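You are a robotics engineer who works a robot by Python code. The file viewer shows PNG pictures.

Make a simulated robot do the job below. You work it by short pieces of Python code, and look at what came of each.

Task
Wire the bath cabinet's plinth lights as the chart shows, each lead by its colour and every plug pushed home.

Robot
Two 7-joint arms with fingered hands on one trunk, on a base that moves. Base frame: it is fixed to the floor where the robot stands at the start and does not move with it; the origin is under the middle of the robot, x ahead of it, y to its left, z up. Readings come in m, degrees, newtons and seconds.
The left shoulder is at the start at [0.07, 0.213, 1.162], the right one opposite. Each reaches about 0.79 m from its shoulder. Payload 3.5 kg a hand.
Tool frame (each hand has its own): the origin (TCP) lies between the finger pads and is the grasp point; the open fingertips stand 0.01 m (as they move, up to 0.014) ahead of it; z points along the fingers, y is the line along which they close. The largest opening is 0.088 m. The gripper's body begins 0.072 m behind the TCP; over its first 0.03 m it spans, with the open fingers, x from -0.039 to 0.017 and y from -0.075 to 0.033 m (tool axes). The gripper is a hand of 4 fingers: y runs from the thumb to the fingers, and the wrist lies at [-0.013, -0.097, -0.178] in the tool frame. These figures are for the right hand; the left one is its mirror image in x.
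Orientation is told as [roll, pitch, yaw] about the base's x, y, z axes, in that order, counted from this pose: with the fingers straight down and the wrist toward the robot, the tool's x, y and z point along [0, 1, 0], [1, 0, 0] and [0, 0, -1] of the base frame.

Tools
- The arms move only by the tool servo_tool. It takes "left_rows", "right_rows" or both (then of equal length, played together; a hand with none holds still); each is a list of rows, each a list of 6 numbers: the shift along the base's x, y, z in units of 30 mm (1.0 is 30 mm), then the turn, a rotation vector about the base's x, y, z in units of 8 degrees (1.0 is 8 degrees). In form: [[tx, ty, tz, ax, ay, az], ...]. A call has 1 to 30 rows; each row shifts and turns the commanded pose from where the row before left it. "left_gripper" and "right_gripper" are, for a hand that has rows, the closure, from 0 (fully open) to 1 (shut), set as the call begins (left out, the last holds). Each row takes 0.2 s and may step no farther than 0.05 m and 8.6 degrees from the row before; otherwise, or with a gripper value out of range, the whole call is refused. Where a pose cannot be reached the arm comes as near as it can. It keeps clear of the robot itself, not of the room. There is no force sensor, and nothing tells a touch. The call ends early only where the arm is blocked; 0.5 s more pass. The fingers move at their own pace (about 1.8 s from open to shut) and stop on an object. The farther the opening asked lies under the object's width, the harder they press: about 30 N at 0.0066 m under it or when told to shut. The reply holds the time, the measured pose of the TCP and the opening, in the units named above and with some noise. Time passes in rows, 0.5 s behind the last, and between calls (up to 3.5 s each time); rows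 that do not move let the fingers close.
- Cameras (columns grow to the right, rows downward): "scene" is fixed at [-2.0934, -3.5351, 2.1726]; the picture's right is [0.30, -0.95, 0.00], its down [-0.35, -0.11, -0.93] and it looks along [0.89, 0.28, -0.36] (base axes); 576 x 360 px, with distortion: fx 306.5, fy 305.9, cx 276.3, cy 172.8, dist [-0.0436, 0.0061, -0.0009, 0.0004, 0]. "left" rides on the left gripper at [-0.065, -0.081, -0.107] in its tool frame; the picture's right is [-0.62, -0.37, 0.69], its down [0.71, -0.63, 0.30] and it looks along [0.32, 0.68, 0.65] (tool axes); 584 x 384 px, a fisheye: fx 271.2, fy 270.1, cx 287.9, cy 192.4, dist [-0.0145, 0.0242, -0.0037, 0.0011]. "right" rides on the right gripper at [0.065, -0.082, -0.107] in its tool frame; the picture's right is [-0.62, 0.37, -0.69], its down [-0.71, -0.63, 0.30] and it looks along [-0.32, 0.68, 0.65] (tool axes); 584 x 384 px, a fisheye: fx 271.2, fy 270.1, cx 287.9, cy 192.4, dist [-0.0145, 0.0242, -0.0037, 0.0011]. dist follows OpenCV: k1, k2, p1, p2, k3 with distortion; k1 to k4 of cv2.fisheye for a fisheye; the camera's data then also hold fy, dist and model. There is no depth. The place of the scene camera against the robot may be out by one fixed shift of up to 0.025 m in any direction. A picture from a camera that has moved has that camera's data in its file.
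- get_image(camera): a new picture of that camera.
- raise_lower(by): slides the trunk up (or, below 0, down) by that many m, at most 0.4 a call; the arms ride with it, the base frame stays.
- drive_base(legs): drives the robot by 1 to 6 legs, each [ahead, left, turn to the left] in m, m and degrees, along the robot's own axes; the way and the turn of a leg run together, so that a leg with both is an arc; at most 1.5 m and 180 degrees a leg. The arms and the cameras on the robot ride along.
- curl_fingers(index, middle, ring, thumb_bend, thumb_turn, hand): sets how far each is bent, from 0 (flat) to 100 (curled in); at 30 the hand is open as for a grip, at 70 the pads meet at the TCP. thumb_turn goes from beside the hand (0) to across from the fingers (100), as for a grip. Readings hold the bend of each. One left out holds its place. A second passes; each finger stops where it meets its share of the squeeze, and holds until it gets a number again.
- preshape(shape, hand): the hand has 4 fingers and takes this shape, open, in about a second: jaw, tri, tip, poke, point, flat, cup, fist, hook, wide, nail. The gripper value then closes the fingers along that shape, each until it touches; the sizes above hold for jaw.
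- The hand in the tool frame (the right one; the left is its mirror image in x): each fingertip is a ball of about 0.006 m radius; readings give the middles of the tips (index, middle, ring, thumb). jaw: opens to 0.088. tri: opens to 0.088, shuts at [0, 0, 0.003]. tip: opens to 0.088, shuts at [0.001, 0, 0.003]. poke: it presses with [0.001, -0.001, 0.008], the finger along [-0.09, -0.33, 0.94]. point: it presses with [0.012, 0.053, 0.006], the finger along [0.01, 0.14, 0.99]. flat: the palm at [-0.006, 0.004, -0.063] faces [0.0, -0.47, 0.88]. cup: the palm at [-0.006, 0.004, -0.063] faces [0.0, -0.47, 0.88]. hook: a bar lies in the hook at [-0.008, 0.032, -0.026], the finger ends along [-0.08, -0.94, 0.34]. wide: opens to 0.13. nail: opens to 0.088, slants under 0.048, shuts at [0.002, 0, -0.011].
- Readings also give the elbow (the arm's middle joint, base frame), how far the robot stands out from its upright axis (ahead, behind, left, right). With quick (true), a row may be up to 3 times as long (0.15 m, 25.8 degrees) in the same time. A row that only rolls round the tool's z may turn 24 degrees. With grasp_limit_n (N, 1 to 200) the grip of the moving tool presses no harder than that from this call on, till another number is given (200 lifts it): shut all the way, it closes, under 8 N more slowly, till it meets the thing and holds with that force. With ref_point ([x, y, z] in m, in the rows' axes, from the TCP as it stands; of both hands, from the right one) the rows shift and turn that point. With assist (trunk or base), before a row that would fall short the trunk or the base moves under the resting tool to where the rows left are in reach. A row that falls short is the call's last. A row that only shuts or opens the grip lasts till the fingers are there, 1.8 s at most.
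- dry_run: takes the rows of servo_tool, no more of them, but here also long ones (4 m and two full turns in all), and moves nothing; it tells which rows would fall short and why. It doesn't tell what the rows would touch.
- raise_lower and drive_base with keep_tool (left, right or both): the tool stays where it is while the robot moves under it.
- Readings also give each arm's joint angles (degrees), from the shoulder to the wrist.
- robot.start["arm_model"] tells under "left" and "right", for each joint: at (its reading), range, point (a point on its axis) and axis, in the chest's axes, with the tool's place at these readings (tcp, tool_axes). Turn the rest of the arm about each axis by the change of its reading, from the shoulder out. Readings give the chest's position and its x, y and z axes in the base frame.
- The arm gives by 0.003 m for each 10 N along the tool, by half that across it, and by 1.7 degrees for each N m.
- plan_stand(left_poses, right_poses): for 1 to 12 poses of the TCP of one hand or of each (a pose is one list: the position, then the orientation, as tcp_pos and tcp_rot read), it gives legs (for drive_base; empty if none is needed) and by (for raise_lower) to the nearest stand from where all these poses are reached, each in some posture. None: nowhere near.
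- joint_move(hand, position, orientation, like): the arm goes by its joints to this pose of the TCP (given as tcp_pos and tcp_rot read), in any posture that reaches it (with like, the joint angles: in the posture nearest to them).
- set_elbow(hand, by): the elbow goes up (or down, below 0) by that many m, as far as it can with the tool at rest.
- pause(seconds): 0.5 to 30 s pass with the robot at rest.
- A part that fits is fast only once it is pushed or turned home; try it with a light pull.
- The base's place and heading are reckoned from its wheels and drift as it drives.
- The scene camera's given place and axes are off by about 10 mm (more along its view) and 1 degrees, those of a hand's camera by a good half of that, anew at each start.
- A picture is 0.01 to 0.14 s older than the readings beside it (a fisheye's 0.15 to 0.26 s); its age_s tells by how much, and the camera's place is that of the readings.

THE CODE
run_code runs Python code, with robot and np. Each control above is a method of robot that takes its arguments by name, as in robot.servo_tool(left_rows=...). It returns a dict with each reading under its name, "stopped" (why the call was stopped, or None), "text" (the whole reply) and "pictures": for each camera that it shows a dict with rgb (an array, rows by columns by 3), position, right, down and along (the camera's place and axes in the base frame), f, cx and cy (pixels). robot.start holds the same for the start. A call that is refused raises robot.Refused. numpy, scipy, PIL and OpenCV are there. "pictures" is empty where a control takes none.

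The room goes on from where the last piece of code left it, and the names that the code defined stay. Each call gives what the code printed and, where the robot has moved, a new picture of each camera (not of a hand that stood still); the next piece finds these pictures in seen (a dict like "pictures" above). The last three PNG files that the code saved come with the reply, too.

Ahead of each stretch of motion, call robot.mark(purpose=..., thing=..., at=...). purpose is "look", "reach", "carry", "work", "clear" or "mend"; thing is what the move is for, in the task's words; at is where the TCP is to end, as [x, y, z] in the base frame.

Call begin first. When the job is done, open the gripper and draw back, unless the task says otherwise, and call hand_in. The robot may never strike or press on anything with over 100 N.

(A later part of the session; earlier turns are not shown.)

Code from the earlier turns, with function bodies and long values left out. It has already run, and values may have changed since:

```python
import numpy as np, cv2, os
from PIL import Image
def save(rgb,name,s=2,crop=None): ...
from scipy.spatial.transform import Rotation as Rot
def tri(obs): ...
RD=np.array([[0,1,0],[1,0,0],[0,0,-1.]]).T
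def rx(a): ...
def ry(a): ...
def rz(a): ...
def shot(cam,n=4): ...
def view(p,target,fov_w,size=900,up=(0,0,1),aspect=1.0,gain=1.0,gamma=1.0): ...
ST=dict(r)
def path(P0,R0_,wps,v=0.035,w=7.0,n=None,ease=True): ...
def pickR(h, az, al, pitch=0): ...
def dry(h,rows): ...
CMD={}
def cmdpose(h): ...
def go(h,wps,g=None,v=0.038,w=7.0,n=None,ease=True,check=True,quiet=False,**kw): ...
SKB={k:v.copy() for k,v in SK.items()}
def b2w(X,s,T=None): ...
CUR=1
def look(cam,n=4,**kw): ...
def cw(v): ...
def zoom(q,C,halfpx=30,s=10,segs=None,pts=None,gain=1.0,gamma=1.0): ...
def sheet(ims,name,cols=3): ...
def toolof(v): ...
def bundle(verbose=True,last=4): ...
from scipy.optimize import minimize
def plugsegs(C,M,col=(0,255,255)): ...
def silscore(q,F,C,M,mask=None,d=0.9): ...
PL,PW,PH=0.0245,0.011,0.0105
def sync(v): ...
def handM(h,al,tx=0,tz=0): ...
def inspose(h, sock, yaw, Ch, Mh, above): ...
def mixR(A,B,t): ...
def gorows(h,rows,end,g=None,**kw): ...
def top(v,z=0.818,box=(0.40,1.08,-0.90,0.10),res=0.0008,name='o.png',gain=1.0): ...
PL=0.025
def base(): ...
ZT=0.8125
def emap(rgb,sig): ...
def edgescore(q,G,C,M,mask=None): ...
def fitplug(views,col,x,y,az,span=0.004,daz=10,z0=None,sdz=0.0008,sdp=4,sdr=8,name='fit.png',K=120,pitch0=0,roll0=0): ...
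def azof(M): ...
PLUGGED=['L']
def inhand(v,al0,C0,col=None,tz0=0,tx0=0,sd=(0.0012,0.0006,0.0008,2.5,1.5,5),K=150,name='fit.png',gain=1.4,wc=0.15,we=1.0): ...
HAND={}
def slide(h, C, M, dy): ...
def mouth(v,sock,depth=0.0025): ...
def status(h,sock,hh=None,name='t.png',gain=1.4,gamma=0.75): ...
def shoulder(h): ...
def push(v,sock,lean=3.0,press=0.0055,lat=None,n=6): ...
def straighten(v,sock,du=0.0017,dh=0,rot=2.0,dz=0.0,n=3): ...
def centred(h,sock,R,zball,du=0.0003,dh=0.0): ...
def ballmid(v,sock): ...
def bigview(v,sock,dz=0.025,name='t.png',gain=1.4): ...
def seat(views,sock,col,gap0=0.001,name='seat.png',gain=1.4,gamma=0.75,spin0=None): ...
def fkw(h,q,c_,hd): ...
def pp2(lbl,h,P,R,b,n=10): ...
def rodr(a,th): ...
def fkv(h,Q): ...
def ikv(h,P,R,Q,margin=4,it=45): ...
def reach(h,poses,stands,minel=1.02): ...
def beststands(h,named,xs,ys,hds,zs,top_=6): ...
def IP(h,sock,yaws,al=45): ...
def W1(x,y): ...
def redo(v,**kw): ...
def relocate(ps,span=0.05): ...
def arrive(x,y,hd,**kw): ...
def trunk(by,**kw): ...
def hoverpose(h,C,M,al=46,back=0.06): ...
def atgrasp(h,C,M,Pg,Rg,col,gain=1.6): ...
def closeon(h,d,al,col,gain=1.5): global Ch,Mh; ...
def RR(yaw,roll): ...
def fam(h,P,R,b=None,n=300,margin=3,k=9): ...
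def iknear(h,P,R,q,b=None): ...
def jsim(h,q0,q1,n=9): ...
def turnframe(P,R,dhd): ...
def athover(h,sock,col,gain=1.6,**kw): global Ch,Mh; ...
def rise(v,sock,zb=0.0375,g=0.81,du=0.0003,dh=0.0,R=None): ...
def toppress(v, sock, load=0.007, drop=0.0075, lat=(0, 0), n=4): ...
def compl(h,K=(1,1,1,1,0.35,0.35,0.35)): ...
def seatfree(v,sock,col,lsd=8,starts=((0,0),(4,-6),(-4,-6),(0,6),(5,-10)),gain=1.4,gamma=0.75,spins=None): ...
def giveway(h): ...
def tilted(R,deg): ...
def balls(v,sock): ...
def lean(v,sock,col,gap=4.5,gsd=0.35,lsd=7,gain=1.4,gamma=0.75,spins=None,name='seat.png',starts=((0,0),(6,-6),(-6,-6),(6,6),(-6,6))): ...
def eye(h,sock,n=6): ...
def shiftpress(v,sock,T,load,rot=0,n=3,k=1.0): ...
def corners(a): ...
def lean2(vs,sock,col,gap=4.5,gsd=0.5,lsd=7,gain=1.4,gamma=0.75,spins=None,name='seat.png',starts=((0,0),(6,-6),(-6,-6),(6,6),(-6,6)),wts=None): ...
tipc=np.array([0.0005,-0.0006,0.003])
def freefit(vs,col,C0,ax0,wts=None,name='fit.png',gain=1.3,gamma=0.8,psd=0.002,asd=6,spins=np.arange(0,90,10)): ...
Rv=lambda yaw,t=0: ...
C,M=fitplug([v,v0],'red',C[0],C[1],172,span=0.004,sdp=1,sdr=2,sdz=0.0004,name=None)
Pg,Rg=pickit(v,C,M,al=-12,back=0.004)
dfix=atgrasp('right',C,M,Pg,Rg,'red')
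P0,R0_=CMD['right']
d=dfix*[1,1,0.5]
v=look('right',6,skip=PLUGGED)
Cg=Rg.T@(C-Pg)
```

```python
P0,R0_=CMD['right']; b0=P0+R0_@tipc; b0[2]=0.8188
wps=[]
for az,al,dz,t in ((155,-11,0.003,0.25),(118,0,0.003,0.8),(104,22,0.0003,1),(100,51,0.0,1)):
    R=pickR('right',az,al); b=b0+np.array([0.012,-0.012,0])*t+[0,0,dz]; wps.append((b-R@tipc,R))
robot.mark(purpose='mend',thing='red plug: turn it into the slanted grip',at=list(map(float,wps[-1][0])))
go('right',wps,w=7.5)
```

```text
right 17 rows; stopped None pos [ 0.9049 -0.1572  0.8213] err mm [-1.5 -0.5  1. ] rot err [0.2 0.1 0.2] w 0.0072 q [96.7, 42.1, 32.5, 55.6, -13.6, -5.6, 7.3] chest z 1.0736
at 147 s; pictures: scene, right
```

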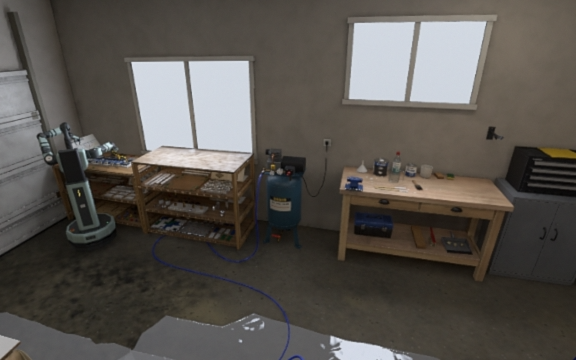

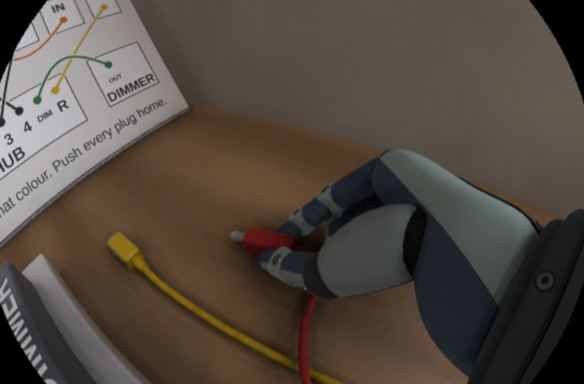

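```python
v=look('right',6,skip=PLUGGED); print(ST['right_fingertips'])
for al in (40,):
    Ch,Mh=inhand(v,al,tipc+handM('right',al)[:,0]*0.005,'red',0,0,sd=(0.0015,0.001,0.0012,8,4,6))
```

```text
right 0 []
[[0.0015, 0.0095, 0.0022], [-0.0069, -0.0026, -0.0489], [-0.0206, -0.0036, -0.0543], [0.0012, -0.0073, 0.0031]]
in hand: d(mm) [0.6 0.  0. ] alpha,tz,tx [51.8 -6.   2.7] tip [ 0.0186 -0.0029  0.0242]
at 148 s; pictures: fit.png
```

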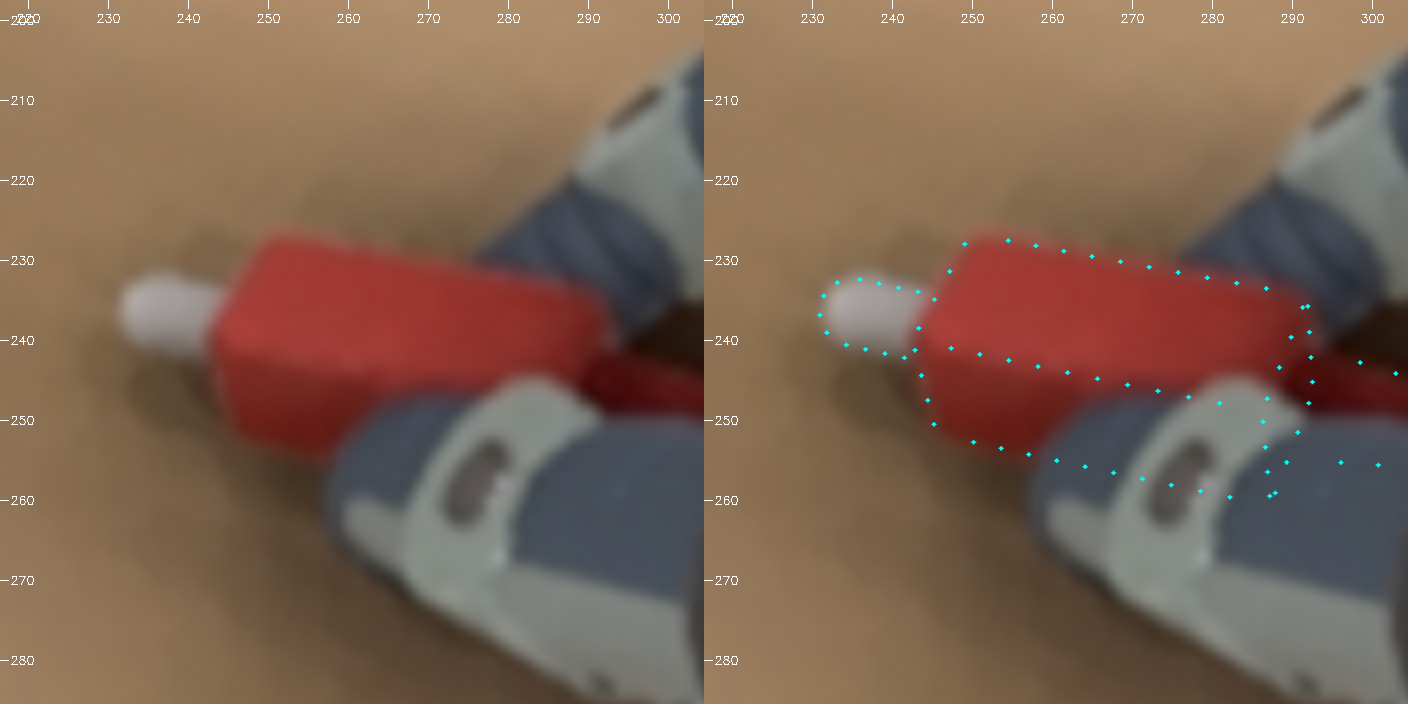

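```python
HAND['g']=(Ch.copy(),HAND['ang'].copy()); Mh=handM('right',51.5,2,-3)
P0,R0_=CMD['right']; Ph,Rh=inspose('right','IN',118,Ch,Mh,0.009)
vias=[((0.905,-0.175,0.865),0.05),((0.895,-0.30,0.93),0.35),((0.865,-0.44,0.945),0.72),((0.805,-0.495,0.93),0.97)]
wps=[(np.array(p_,float),mixR(R0_,Rh,t)) for p_,t in vias]+[(Ph+[0.004,-0.003,0.018],Rh),(Ph,Rh)]
rows=path(P0,R0_,wps,0.038,7.0); print(len(rows),dry('right',rows))
for P_,R_ in wps: print(np.round(P_,3),'wrist',np.round(P_+R_@[-0.013,-0.097,-0.178],3),'cam',np.round(P_+R_@[0.065,-0.082,-0.107],3))
print(b2w(SKB['IN'],CUR),b2w(SKB['L'],CUR),b2w(SKB['DOORL'],CUR))
ps=shot('scene',8); Image.fromarray(view(ps,np.array([0.75,-0.5,0.95]),1.0,700,gain=1.6,gamma=0.8)).save('t.png')
```

```text
22 every row is in reach
[ 0.905 -0.175  0.865] wrist [ 0.838 -0.337  0.967] cam [ 0.826 -0.232  0.979]
[ 0.895 -0.3    0.93 ] wrist [ 0.846 -0.463  1.041] cam [ 0.796 -0.374  1.014]
[ 0.865 -0.44   0.945] wrist [ 0.828 -0.593  1.074] cam [ 0.773 -0.547  0.995]
[ 0.805 -0.495  0.93 ] wrist [ 0.766 -0.636  1.071] cam [ 0.737 -0.623  0.969]
[ 0.762 -0.482  0.916] wrist [ 0.722 -0.621  1.058] cam [ 0.698 -0.611  0.955]
[ 0.758 -0.479  0.898] wrist [ 0.718 -0.618  1.04 ] cam [ 0.694 -0.608  0.937]
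[ 0.7585 -0.4788  0.8581] [ 0.7566 -0.4448  0.8581] [ 0.6781 -0.6344  0.8583]
at 148 s; pictures: scene, t.png
```

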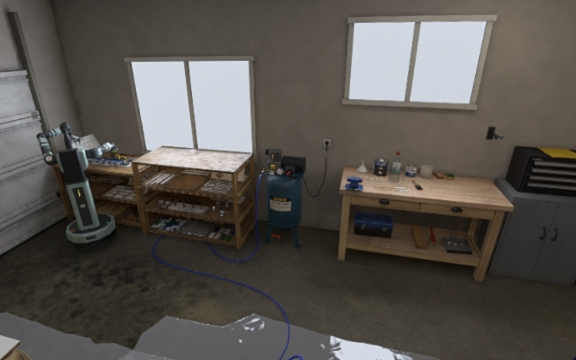

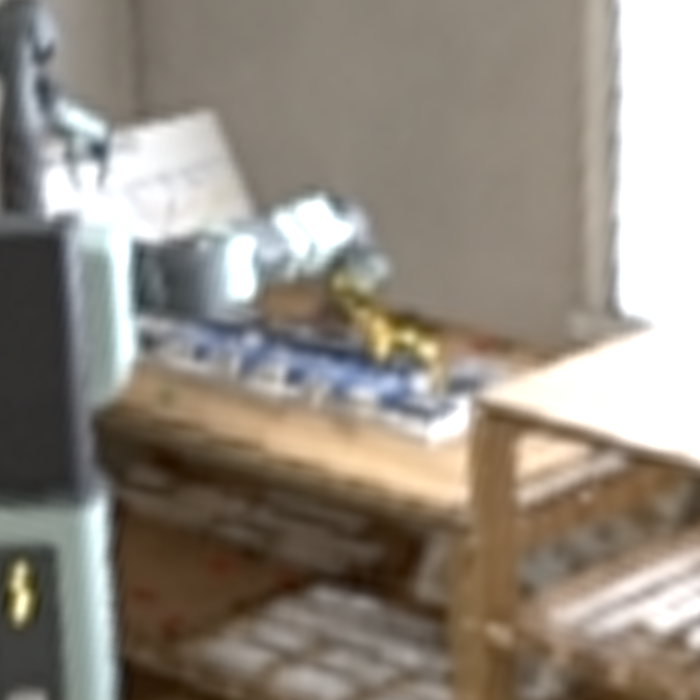

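```python
print(ST['right_elbow'])
robot.mark(purpose='carry',thing='red plug to hub IN',at=list(map(float,Ph)))
gorows('right',[[0.]*6]*2+rows,(Ph,Rh),g=1.0,grasp_limit_n=200); print(ST['right_elbow'])
```

```text
[0.6332, -0.4739, 1.0733]
right 24 rows; stopped None pos [ 0.7571 -0.4808  0.8965] err [-1.  -2.  -1.3] w 0.0 q [154.2, 42.6, -63.9, 102.4, -69.1, -26.0, -122.2] chest z 1.0733
[0.5625, -0.5921, 1.2483]
at 153 s; pictures: scene, right
```

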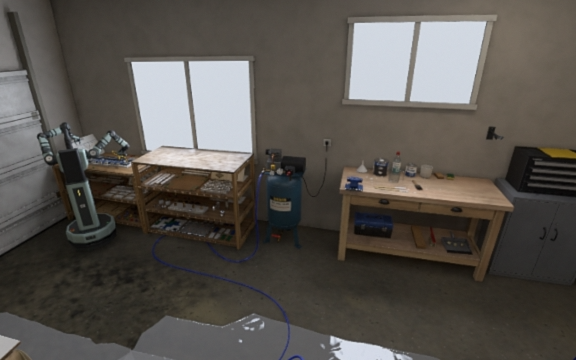

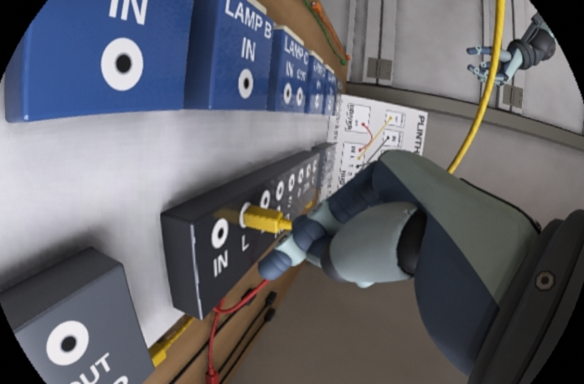

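```python
v=look('right',6,skip=PLUGGED); vl=look('left',8,skip=PLUGGED); bundle(last=2)
save(vl['rgb'],'a.png',3,crop=(230,0,520,260)); top(vl,box=(0.7,1.08,-0.7,0.0),res=0.0007,name='o.png',gain=1.2); save(np.clip(v['rgb']*1.5,0,255),'b.png',4,crop=(130,230,330,384))
```

```text
right 10 ['COUT', 'CIN', 'B', 'A', '4', '3', '2', '1', 'IN', 'DRIVER']
left 10 ['DOORR', 'E', 'D', 'COUT', 'CIN', 'DIMMER', 'R', 'DIM', '4', '3']
('left', [-4.2, 3.7, 0.4], [-0.22, -0.21, 0.21]) ('right', [1.1, -0.2, 3.4], [0.62, -0.56, -0.2]) sd [[0.3, 0.3, 0.4], [0.2, 0.2, 0.3]]
stand 5 [-1.61 -7.97 -1.56] z 0.8581
  right 5 10 rms 0.27 max 0.92 [-1.5  0.   3.1] [-0.07  0.02 -0.03]
  left 5 10 rms 0.07 max 0.22 [0.2 0.1 0.7] [-0.08 -0.03  0.11]
at 153 s; pictures: a.png, o.png, b.png
```

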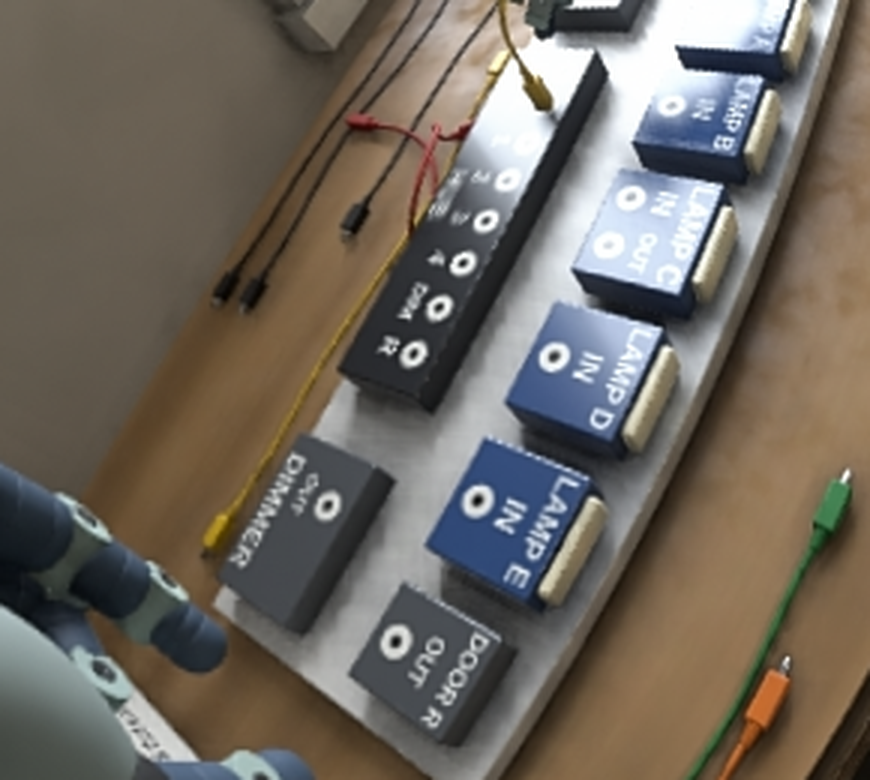

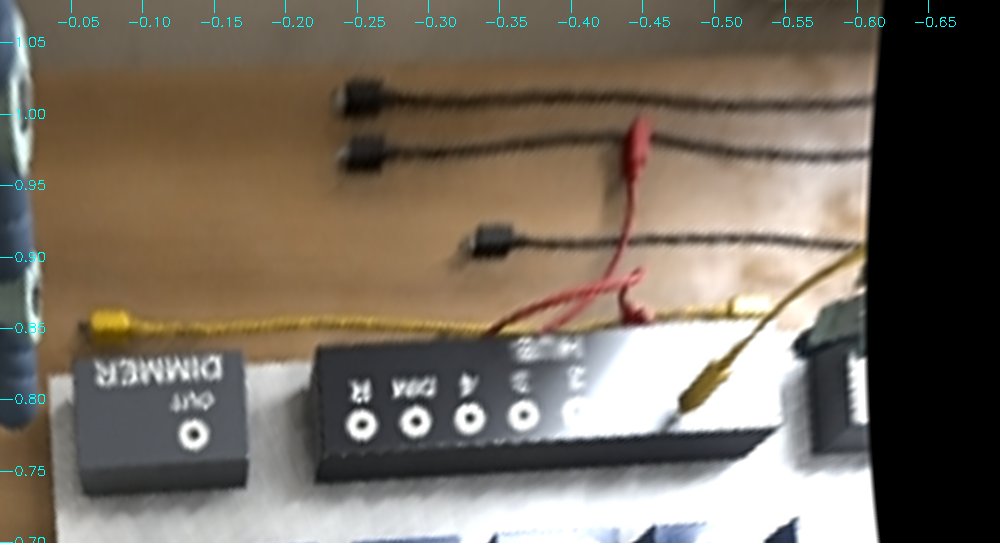

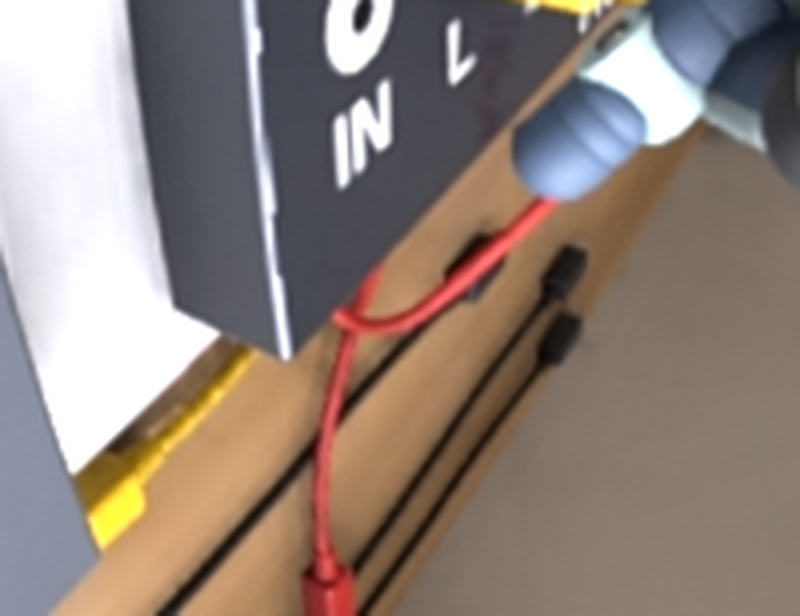

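```python
q=cw(v); ql=cw(vl)
sheet([zoom(q,np.array([0.975,-0.447,0.82]),24,12,gain=1.6,gamma=0.8),zoom(ql,np.array([0.975,-0.447,0.82]),16,18,gain=1.2,gamma=0.8),zoom(ql,np.array([0.86,-0.43,0.83]),24,12,gain=1.2,gamma=0.8)],'t.png')
b=[*base(),ST['chest position'][2]]
for s in ('DRIVER','IN'):
    sc,Q=reach('right',IP('right',s,(-110,-90,-70,-50,-30,0,30)),[b],minel=1.05); print(s,np.round(sc[0]).astype(int).tolist()); print(np.round(Q[0]).astype(int))
sc,Q=reach('right',[(np.array([0.975,-0.447,0.823]),pickR('right',az,al)) for az in(-10,0,10) for al in (46,36)],[b],minel=1.05); print(np.round(sc[0]).astype(int).tolist()); print(np.round(Q[0]).astype(int))
```

```text
DRIVER [4, 21, 35, 27, 31, 24, 12]
[[ 102   34  -42   40    8 -111   73]
 [ 103   21  -48   55   17  -94   51]
 [ 108   12  -47   71   21  -73   40]
 [ 113    4  -45   87   22  -51   32]
 [ 128   15  -21   99   53  -20   11]
 [ 139   18  -21  120   46   14    0]
 [ 125    2  -58  132  -20   43  -30]]
IN [-1, 11, 26, 21, 26, 28, 14]
[[ 117   41  -16   56  -80 -111 -168]
 [ 102   13  -42   50   19 -104   58]
 [ 105    3  -43   64   24  -86   44]
 [ 111    5  -21   71   63  -58   11]
 [ 122    4  -13   90   58  -34   13]
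 [ 133    9   -6  113   56    0    8]
 [ 145   26   -4  130   54   35  -16]]
[-1, -1, 19, 8, 27, 31]
[[  82    9  -84   34  -43  -44 -168]
 [  84   25  -69    6  -52  -62 -168]
 [  95   26   16   39   64   -3   84]
 [  91   21    0   28   59  -29   80]
 [ 104   32   15   57   57    9   83]
 [ 104   27    4   51   52  -11   79]]
at 153 s; pictures: t.png
```

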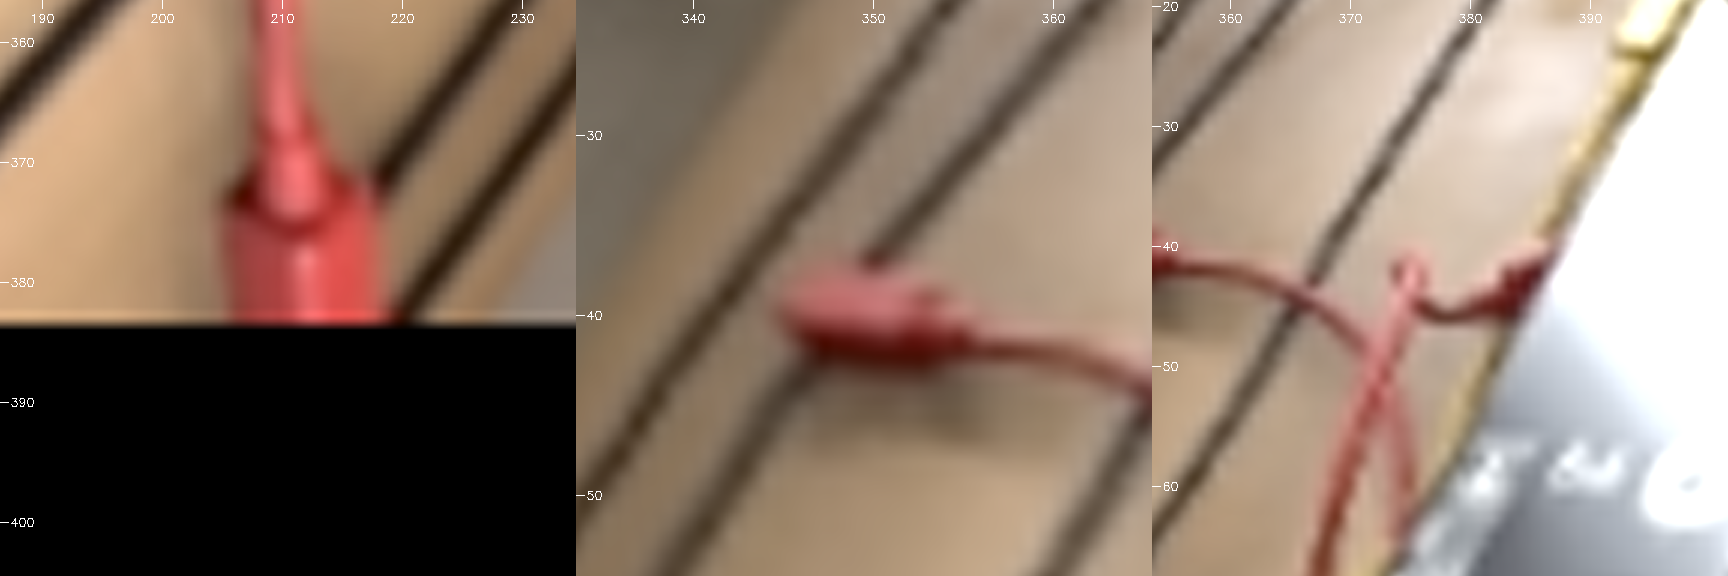

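```python
def tiltR(yaw,tilt,azt): return Rot.from_rotvec(np.radians(tilt)*np.cross([0,0,-1],[np.cos(np.radians(azt)),np.sin(np.radians(azt)),0])).as_matrix()@rz(yaw)@RD
P0,R0_=cmdpose('right'); print(np.degrees(Rot.from_matrix(tiltR(118,38,28)@R0_.T).magnitude()))
R1_=pickR('right',8,40); P1=np.array([0.972,-0.447,0.826])-R1_[:,2]*0.07
wps=[(np.array([0.785,-0.492,0.925]),tiltR(108,34,25)),(np.array([0.86,-0.50,0.965]),tiltR(60,22,15)),(np.array([0.905,-0.475,0.955]),tiltR(-10,22,8)),(np.array([0.918,-0.457,0.915]),tiltR(-60,33,8)),(P1,R1_)]
robot.mark(purpose='reach',thing='red lead, its other plug',at=[0.972,-0.447,0.826])
go('right',wps,g=0.74,w=8.0); print(ST['right_elbow'])
```

```text
3.0413718749195056
right 27 rows; stopped None pos [ 0.9234 -0.4561  0.8782] err mm [-4.  -2.8 -1.4] rot err [ 0.1 -0.1 -0.1] w 0.0236 q [123.3, 18.8, -11.8, 82.6, 45.7, -6.2, 99.4] chest z 1.0746
[0.5846, -0.4036, 1.2049]
at 159 s; pictures: scene, right
```

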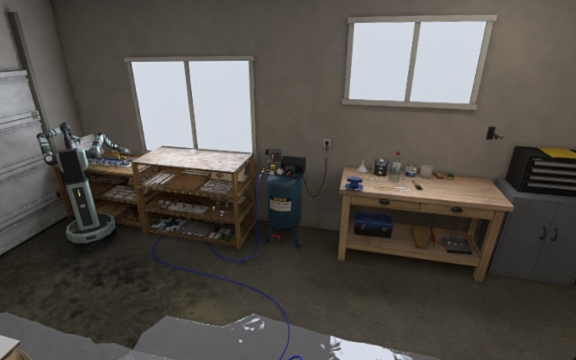

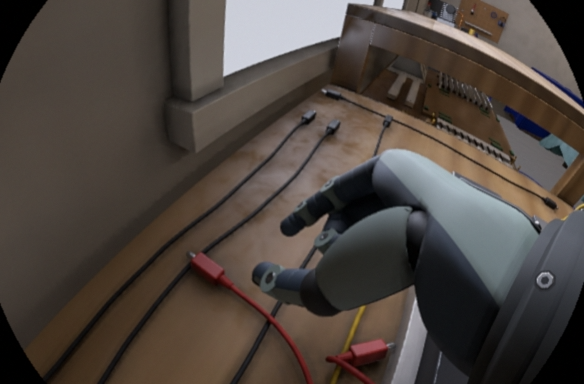

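```python
v1=look('right',6,skip=PLUGGED); vl=look('left',8,skip=PLUGGED); bundle(last=1)
save(np.clip(v1['rgb']*1.3,0,255),'a.png',2); save(vl['rgb'],'b.png',3,crop=(230,0,520,200))
Image.fromarray(zoom(cw(v1),np.array([0.972,-0.447,0.823]),40,10,gain=1.5,gamma=0.8)).save('t.png')
```

```text
right 0 []
left 10 ['DOORR', 'E', 'D', 'COUT', 'CIN', 'DIMMER', 'R', 'DIM', '4', '3']
('left', [-4.2, 3.7, 0.4], [-0.22, -0.21, 0.21]) ('right', [1.1, -0.2, 3.4], [0.62, -0.56, -0.2]) sd [[0.3, 0.3, 0.4], [0.2, 0.2, 0.3]]
stand 5 [-1.73 -8.01 -1.59] z 0.8581
  left 5 10 rms 0.04 max 0.12 [ 0.  -0.  -0.2] [-0.04  0.02  0.07]
at 159 s; pictures: a.png, b.png, t.png
```

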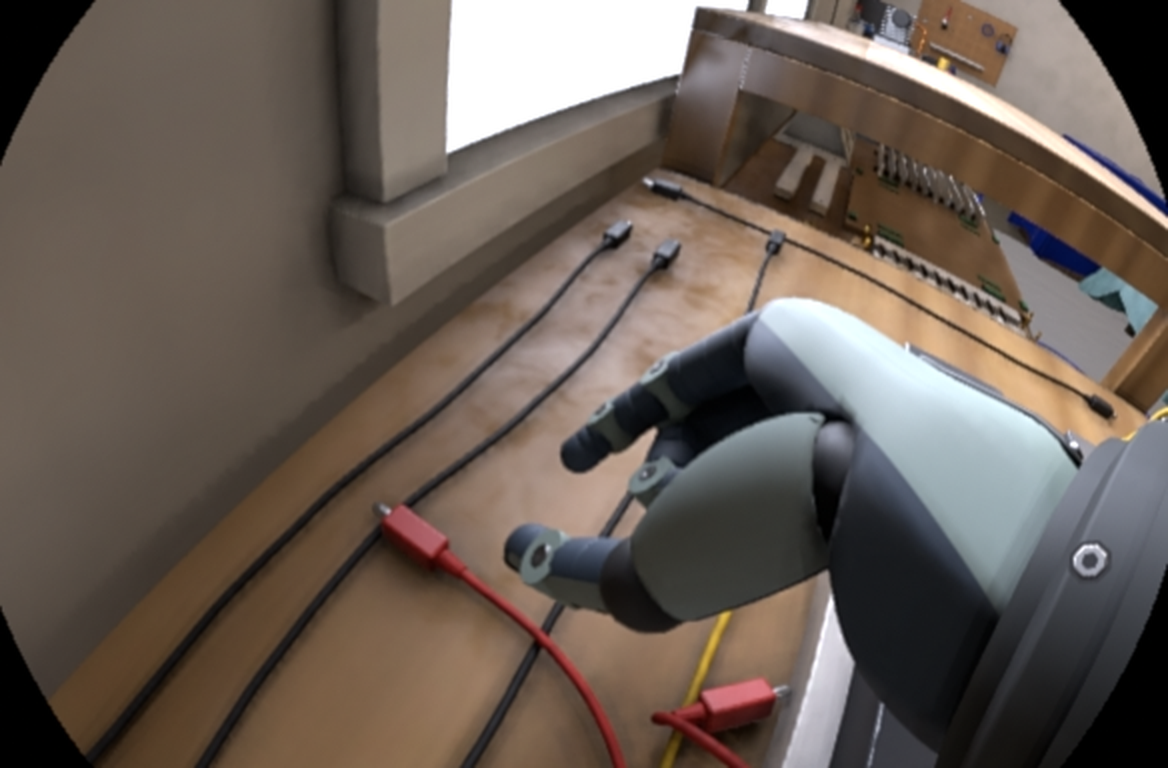

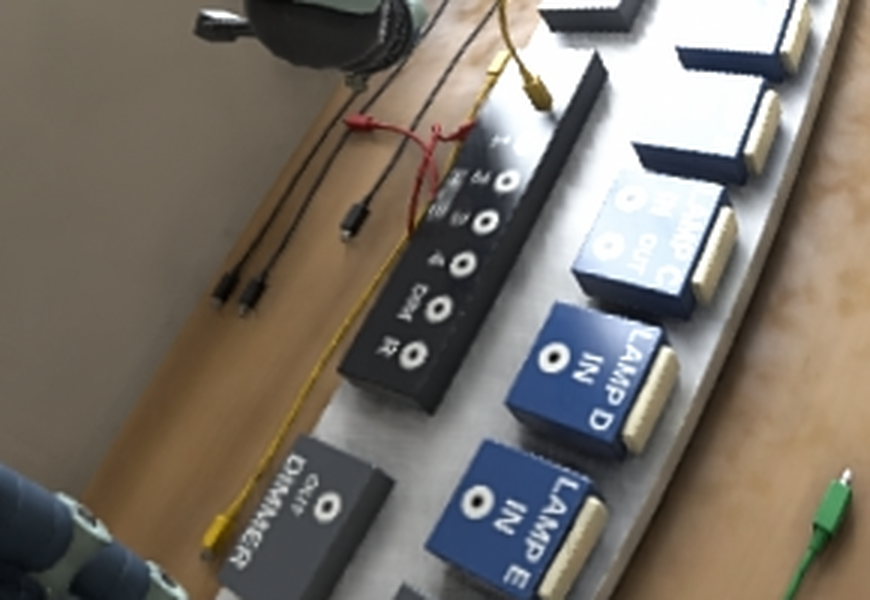

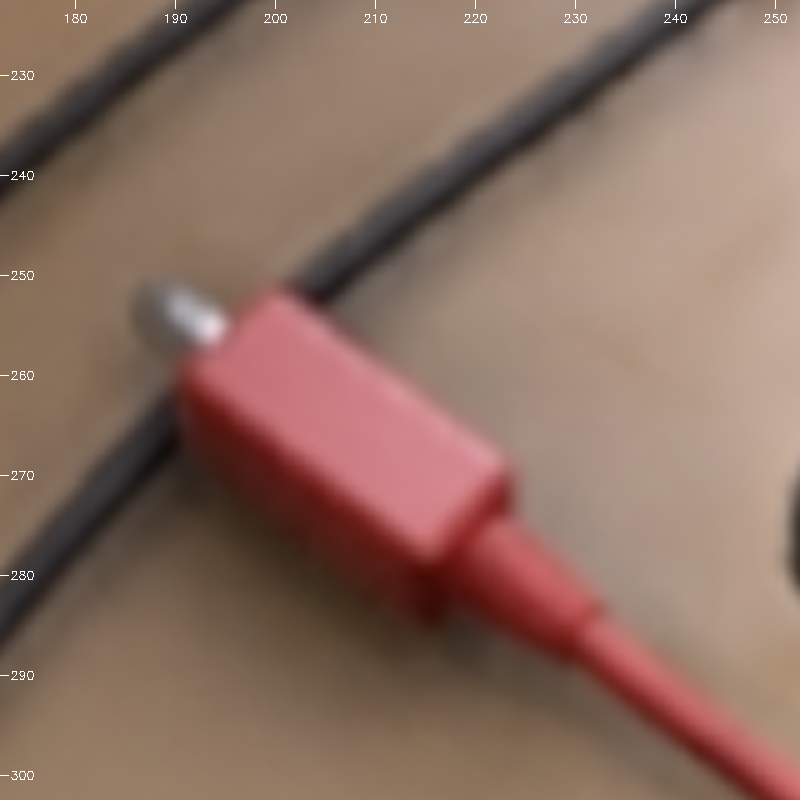

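```python
q1=cw(v1); ql=cw(vl)
A_,e1=tri([(q1,np.array([196,257.5])),(ql,np.array([346,39.7]))]); B_,e2=tri([(q1,np.array([219,277.])),(ql,np.array([353,41]))]); print(A_,e1,B_,e2,np.linalg.norm(A_-B_))
ax=(A_-B_)/np.linalg.norm(A_-B_); C,M=freefit([v1,v,vl],'red',(A_+B_)/2,ax,wts=[1,0.4,0.6],psd=0.003,asd=10); print(np.round(M,2))
```

```text
[ 0.9848 -0.4424  0.8234] [array([ 0.1, -0.1]), array([-0.,  0.])] [ 0.9622 -0.4424  0.8187] [array([ 0.9, -0.5]), array([-0.2,  0.2])] 0.02311188910849125
centre [ 0.9733 -0.4437  0.821 ] axis [ 0.997 -0.037  0.067] tip [ 0.9958 -0.4445  0.8225] [np.float64(-123.5), np.float64(-112.1), np.float64(-112.0)]
[[ 1.   -0.05 -0.05]
 [-0.04  0.29 -0.96]
 [ 0.07  0.96  0.29]]
at 159 s; pictures: fit.png
```

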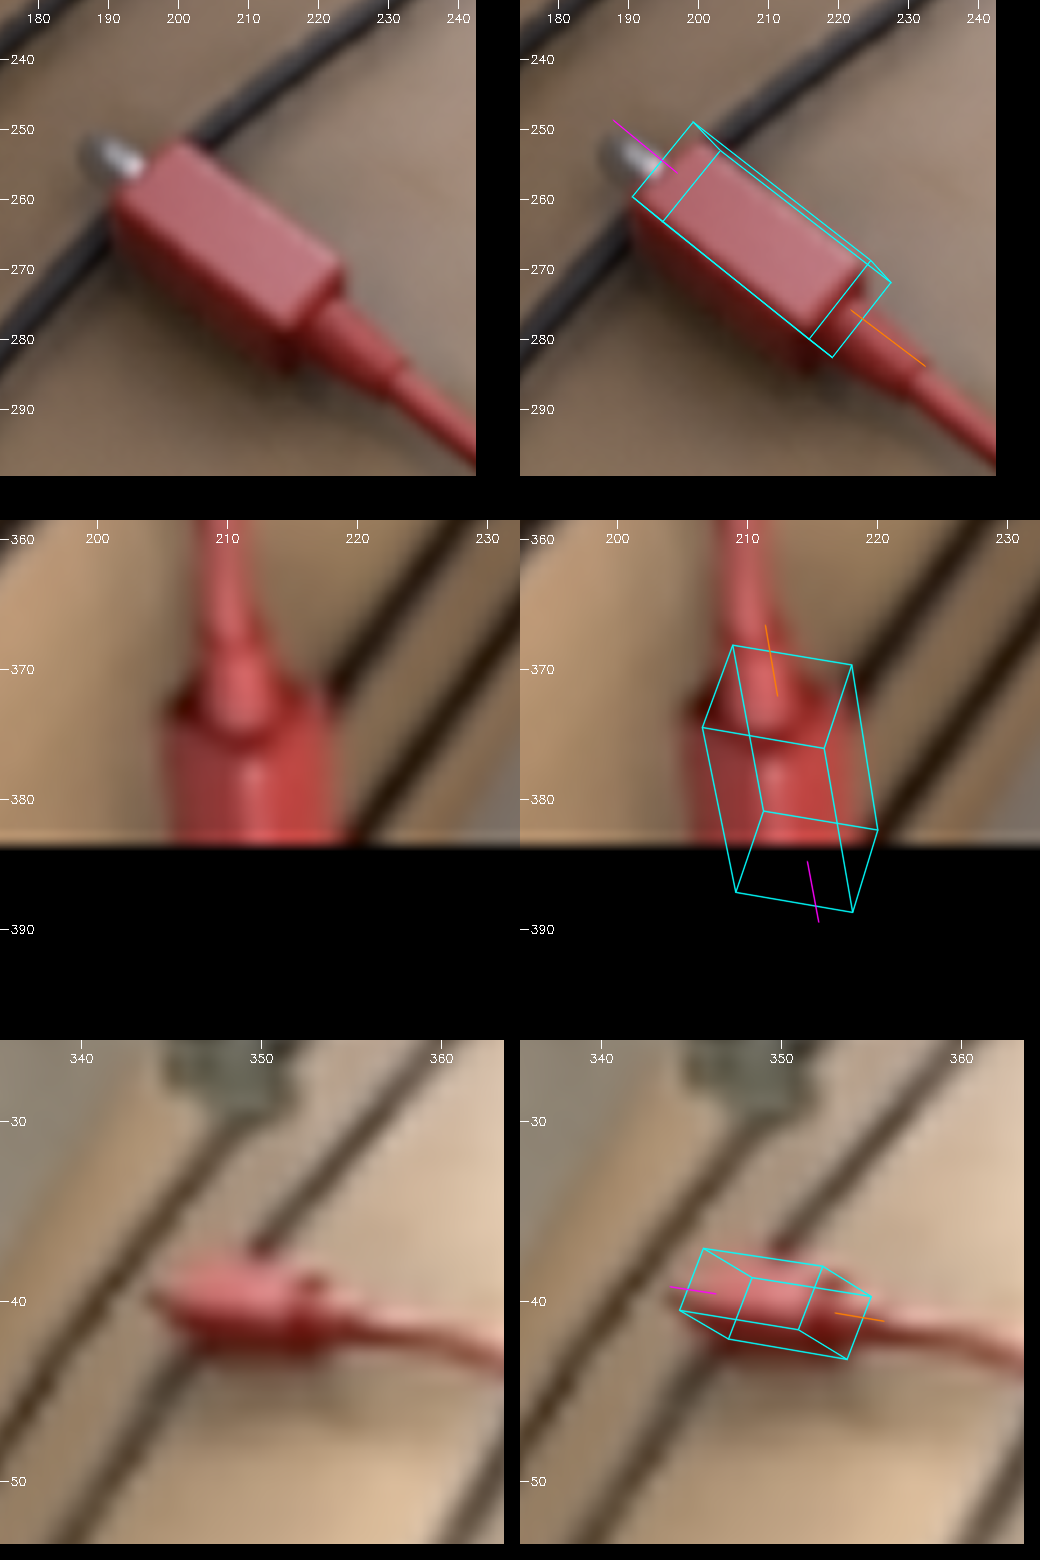

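```python
C,M=fitplug([v1,vl],'red',0.972,-0.442,-2,span=0.005,sdp=6,sdr=12,sdz=0.0015); print(np.round(M,2))
```

```text
red centre [ 0.9753 -0.4444  0.8184] az -5.3 pitch 11.4 roll -17.5 shifts [0.5 1.7] costs [(-140.2, -5), (-140.5, -5), (-130.3, -4)]
[[ 0.98  0.03  0.22]
 [-0.09  0.96  0.28]
 [-0.2  -0.29  0.93]]
at 159 s; pictures: fit.png
```

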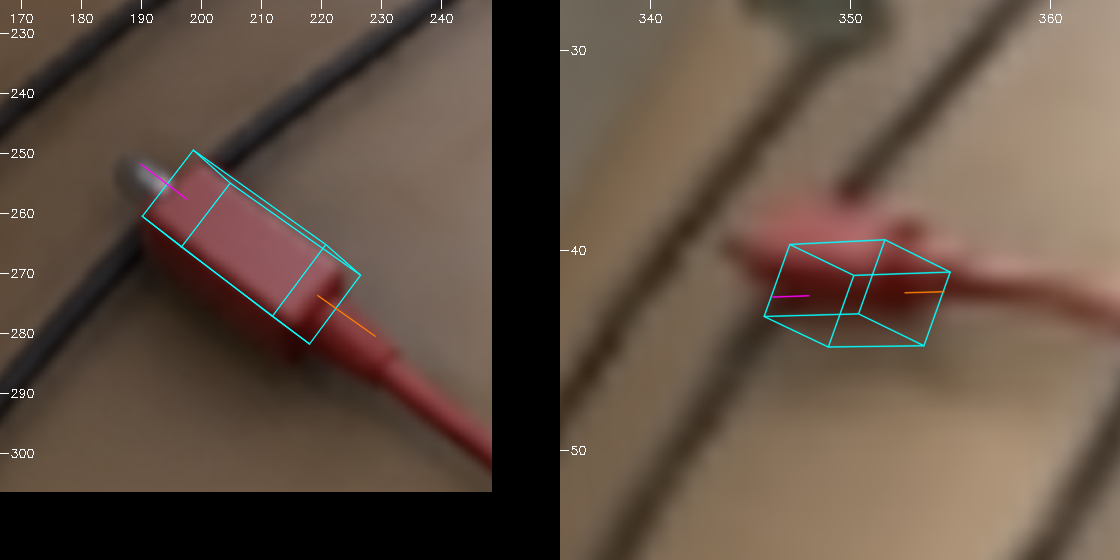

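```python
def feat(rgb,col):
    a=np.asarray(rgb,np.float32); R_,G_,B_=a[...,0],a[...,1],a[...,2]; s=R_+G_+B_+25
    if col=='yellow': return np.clip(((G_-B_)/s-0.10)/0.17,0,1)
    if col=='orange': return np.clip(((R_-G_)/s-0.10)/0.15,0,1)
    if col=='red': return np.clip(((R_-2*G_+B_)/s-0.02)/0.17,0,1)
    if col=='green': return np.clip(((G_-R_)/s+0.05)/0.22,0,1)
    if col=='black': return np.clip((0.15-(R_-B_)/s)/0.13,0,1)
def posefit(vs,col,C0,az,pitch=0,roll=0,sd=(0.002,0.002,0.002,6,8,15),wts=None,ws=0.5,shift=0.7,name='fit.png',gain=1.3,gamma=0.75,rolls=(0,),floor=True):
    qs=[cw(v) for v in vs]; nv=len(qs); wts=wts or [1]*nv; sd=np.array(sd); Fs=[feat(q['rgb'],col) for q in qs]
    def mk(a):
        y=a[:6]*sd; return np.array(C0)+y[:3],rz(az+y[3])@ry(pitch+y[4])@rx(roll+y[5])
    def sh(i,a):
        if i==0: return qs[0]
        q=dict(qs[i]); q['cx']=q['cx']+a[4+2*i]*shift; q['cy']=q['cy']+a[5+2*i]*shift; return q
    n=4+2*nv; GG=[[emap(q['rgb'],s) for q in qs] for s in(1.1,0.55)]
    def cost(a,k):
        C,M=mk(a); s=0
        for i in range(nv):
            q=sh(i,a); s+=wts[i]*((0.3,1)[k]*edgescore(q,GG[k][i],C,M)+ws*silscore(q,Fs[i],C,M,d=(1.6,0.9)[k]))
        low=C[2]-np.abs(M[2])@np.array([PL,PW,PH])/2-ZT
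        return -120*s+0.5*a@a+(0.5*(min(low,0)/0.0007)**2 if floor else 0)
    res=[]
    for r0 in rolls:
        a=np.zeros(n); a[5]=r0/sd[5]
        for k in(0,1): a=minimize(cost,a,args=(k,),method='Nelder-Mead',options=dict(initial_simplex=np.vstack([a,a+0.5*np.eye(n)]),xatol=0.03,fatol=0.02,maxfev=300+200*nv,adaptive=True)).x
        res.append((cost(a,1),a))
    c,a=min(res,key=lambda t:t[0]); C,M=mk(a); y=a[:6]*sd
    print(col,'centre',C,'az %.1f pitch %.1f roll %.1f'%(az+y[3],pitch+y[4],roll+y[5]),'shifts',np.round(a[6:]*shift,1),'costs',[(round(float(t[0]),1),round(float(roll+t[1][5]*sd[5]))) for t in res])
    ims=[]
    for i in range(nv):
        q=sh(i,a); hp=int(np.clip(0.032/np.linalg.norm(q['position']-C)*271,14,50)); ims.append(zoom(q,C,hp,560//(2*hp),segs=plugsegs(C,M),gain=gain,gamma=gamma))
    if name: sheet(ims,name)
    return C,M
C,M=posefit([v1,v,vl],'red',[0.973,-0.4425,0.820],-2,wts=[1,0.4,0.5],rolls=(-15,0,20))
```

```text
red centre [ 0.9735 -0.4413  0.8205] az -2.4 pitch -0.4 roll 15.1 shifts [-2.   0.5  0.5 -0.1] costs [(-655.8, 15), (-655.8, 15), (-655.8, 15)]
at 159 s; pictures: fit.png
```

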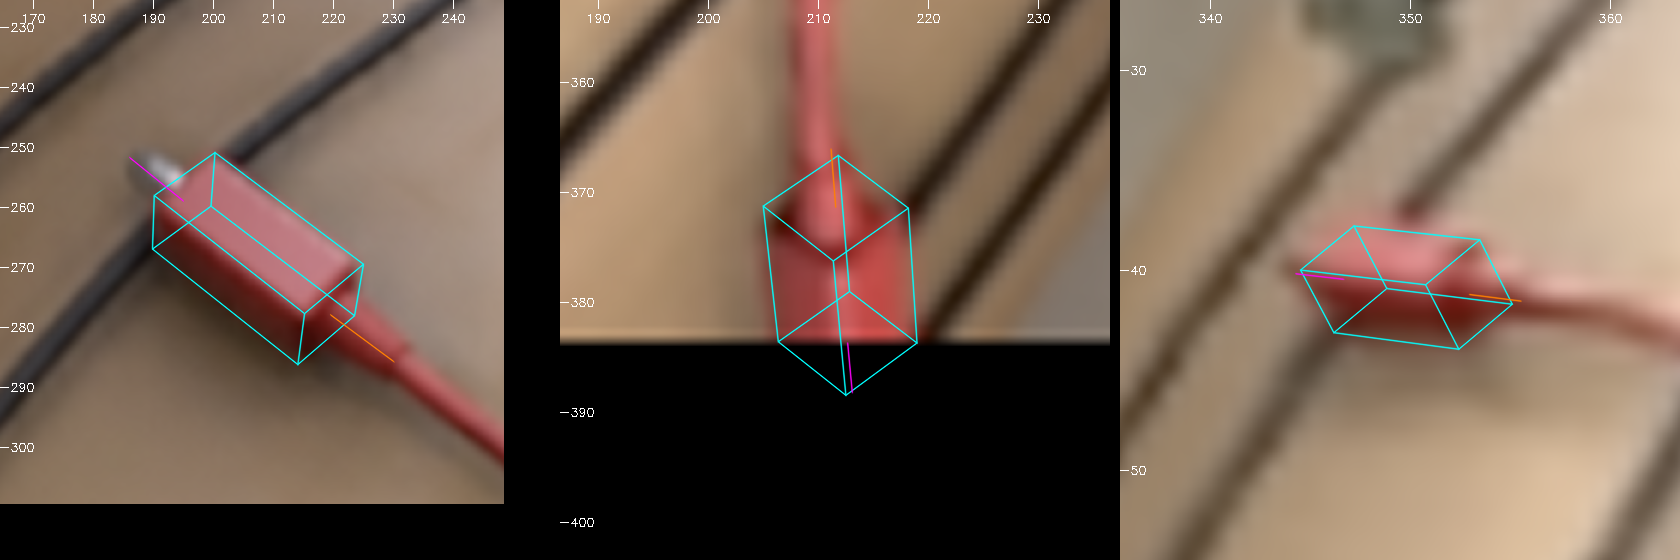

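```python
def gpose(h,C,M,al=45,back=0.002,zb=None,roll=0,daz=0,pitch=0):
    az=azof(M)+daz; R=pickR(h,az,al); ax=np.array([np.cos(np.radians(az)),np.sin(np.radians(az)),0])
    R=Rot.from_rotvec(np.radians(pitch)*np.cross([0,0,1],ax)).as_matrix()@Rot.from_rotvec(np.radians(roll)*ax).as_matrix()@R
    tc=np.array([0.0005 if h=='right' else -0.0005,-0.0006,0.003]); b=C-back*M[:,0]
    if zb is not None: b[2]=zb
    return b-R@tc,R
def descend(v,Pg,Rg,g=0.76,via=0.022,n=5):
    h=v['cam']; sync(v); return go(h,[(Pg-Rg[:,2]*via*0.6+[0,0,via*0.5],Rg),(Pg,Rg)],g=g,n=n)
Pg,Rg=gpose('right',C,M,45,0.0025,zb=0.8203,roll=8,daz=2)
descend(v1,Pg,Rg,n=6); print(ST['right_elbow'])
```

```text
right 6 rows; stopped None pos [ 0.968  -0.4402  0.8234] err mm [-0.5  1.8  1.4] rot err [-0.2 -0.2  0.2] w 0.0209 q [105.8, 21.1, -6.8, 58.6, 45.1, -13.9, 107.1] chest z 1.0747
[0.6089, -0.3936, 1.1209]
at 161 s; pictures: scene, right
```

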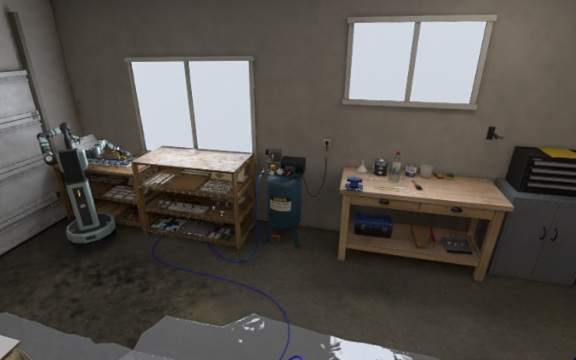

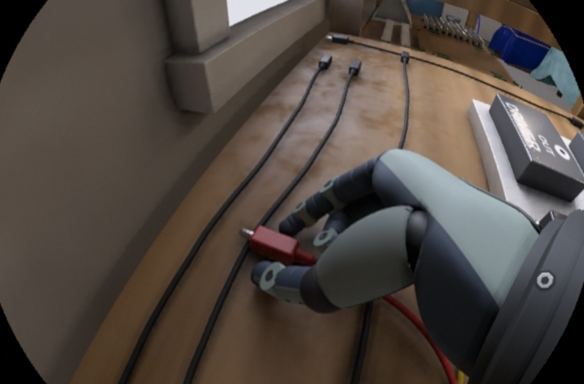

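```python
dfix=atgrasp('right',C,M,Pg,Rg,'red')
```

```text
right 1 ['DRIVER']
hand is off by (readings) mm [-0.3  1.4  1.2] | plug seen along/across/az [ 0.2 -1.  -0.1] -> fix [ 0.2 -1.  -1.2]
at 161 s; pictures: t.png
```

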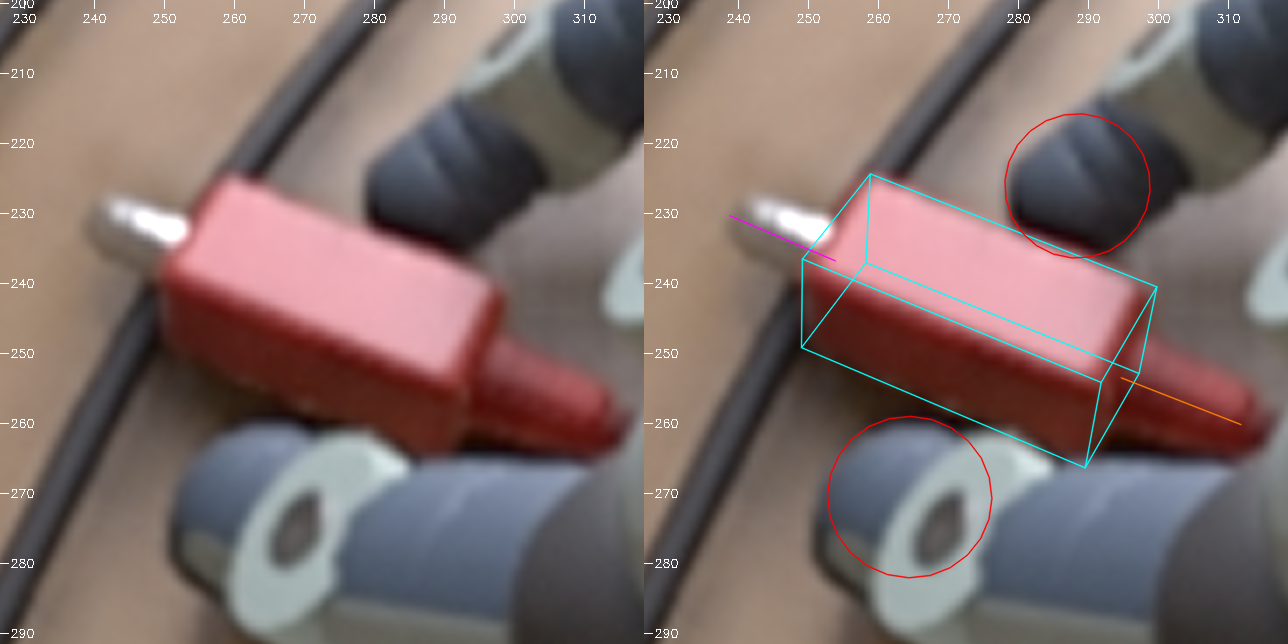

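```python
def shut(h,d,N=12,nr=4):
    P0,R0_=CMD[h]; d=np.array(d); return gorows(h,[list(map(float,d/0.03))+[0,0,0]]+[[0.]*6]*(nr-1),(P0+d,R0_),g=1.0,grasp_limit_n=N)
shut('right',dfix); print(ST['right_fingertips'])
```

```text
right 4 rows; stopped None pos [ 0.9698 -0.4411  0.822 ] err [1.1 1.9 1.2] w 0.008 q [105.3, 21.3, -6.9, 57.8, 44.9, -14.2, 106.9] chest z 1.0746
[[0.0009, 0.0089, 0.0025], [-0.0068, -0.0024, -0.0434], [-0.0211, -0.006, -0.0487], [-0.0003, -0.0101, 0.0024]]
at 162 s; pictures: scene, right
```

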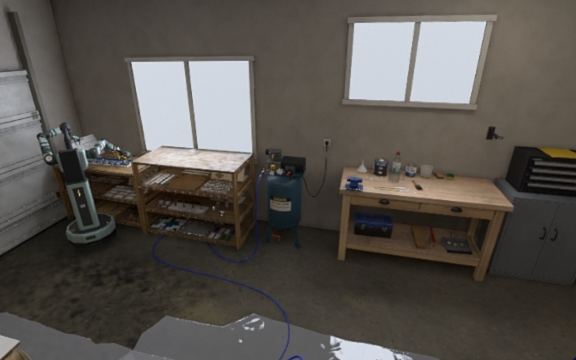

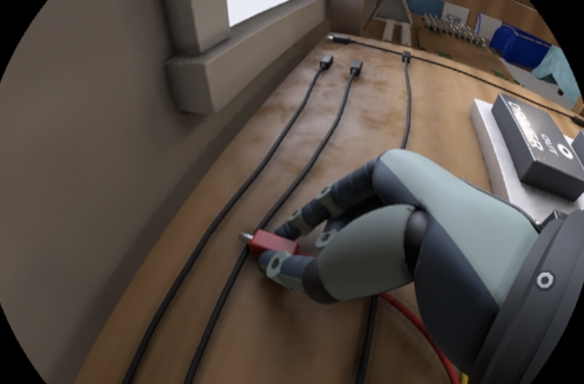

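```python
def held(v,col,al,C0,tz=0,tx=0,sd=(0.0012,0.0007,0.001,2.5,3,6),**kw):
    global Ch,Mh
    h=v['cam']; Ch,Mh=inhand(v,al,C0,col,tz,tx,sd=sd,**kw); HAND['g']=(Ch.copy(),HAND['ang'].copy())
    tc=np.array([0.0005 if h=='right' else -0.0005,0,0.003]); d=Mh.T@(tc-Ch)*1000
    print('pinch on the plug: along %.1f, side %.1f, up %.1f mm'%(d[0],d[1],-d[2] if h=='right' else d[2]))
v=look('right',6,skip=PLUGGED); held(v,'red',45,Rg.T@(C-Pg),0,5)
```

```text
right 1 ['DRIVER']
in hand: d(mm) [-0.5 -0.5  0.7] alpha,tz,tx [47.  -0.2  1.6] tip [ 0.0169 -0.0011  0.0212]
pinch on the plug: along -2.0, side 1.0, up 0.5 mm
at 162 s; pictures: fit.png
```

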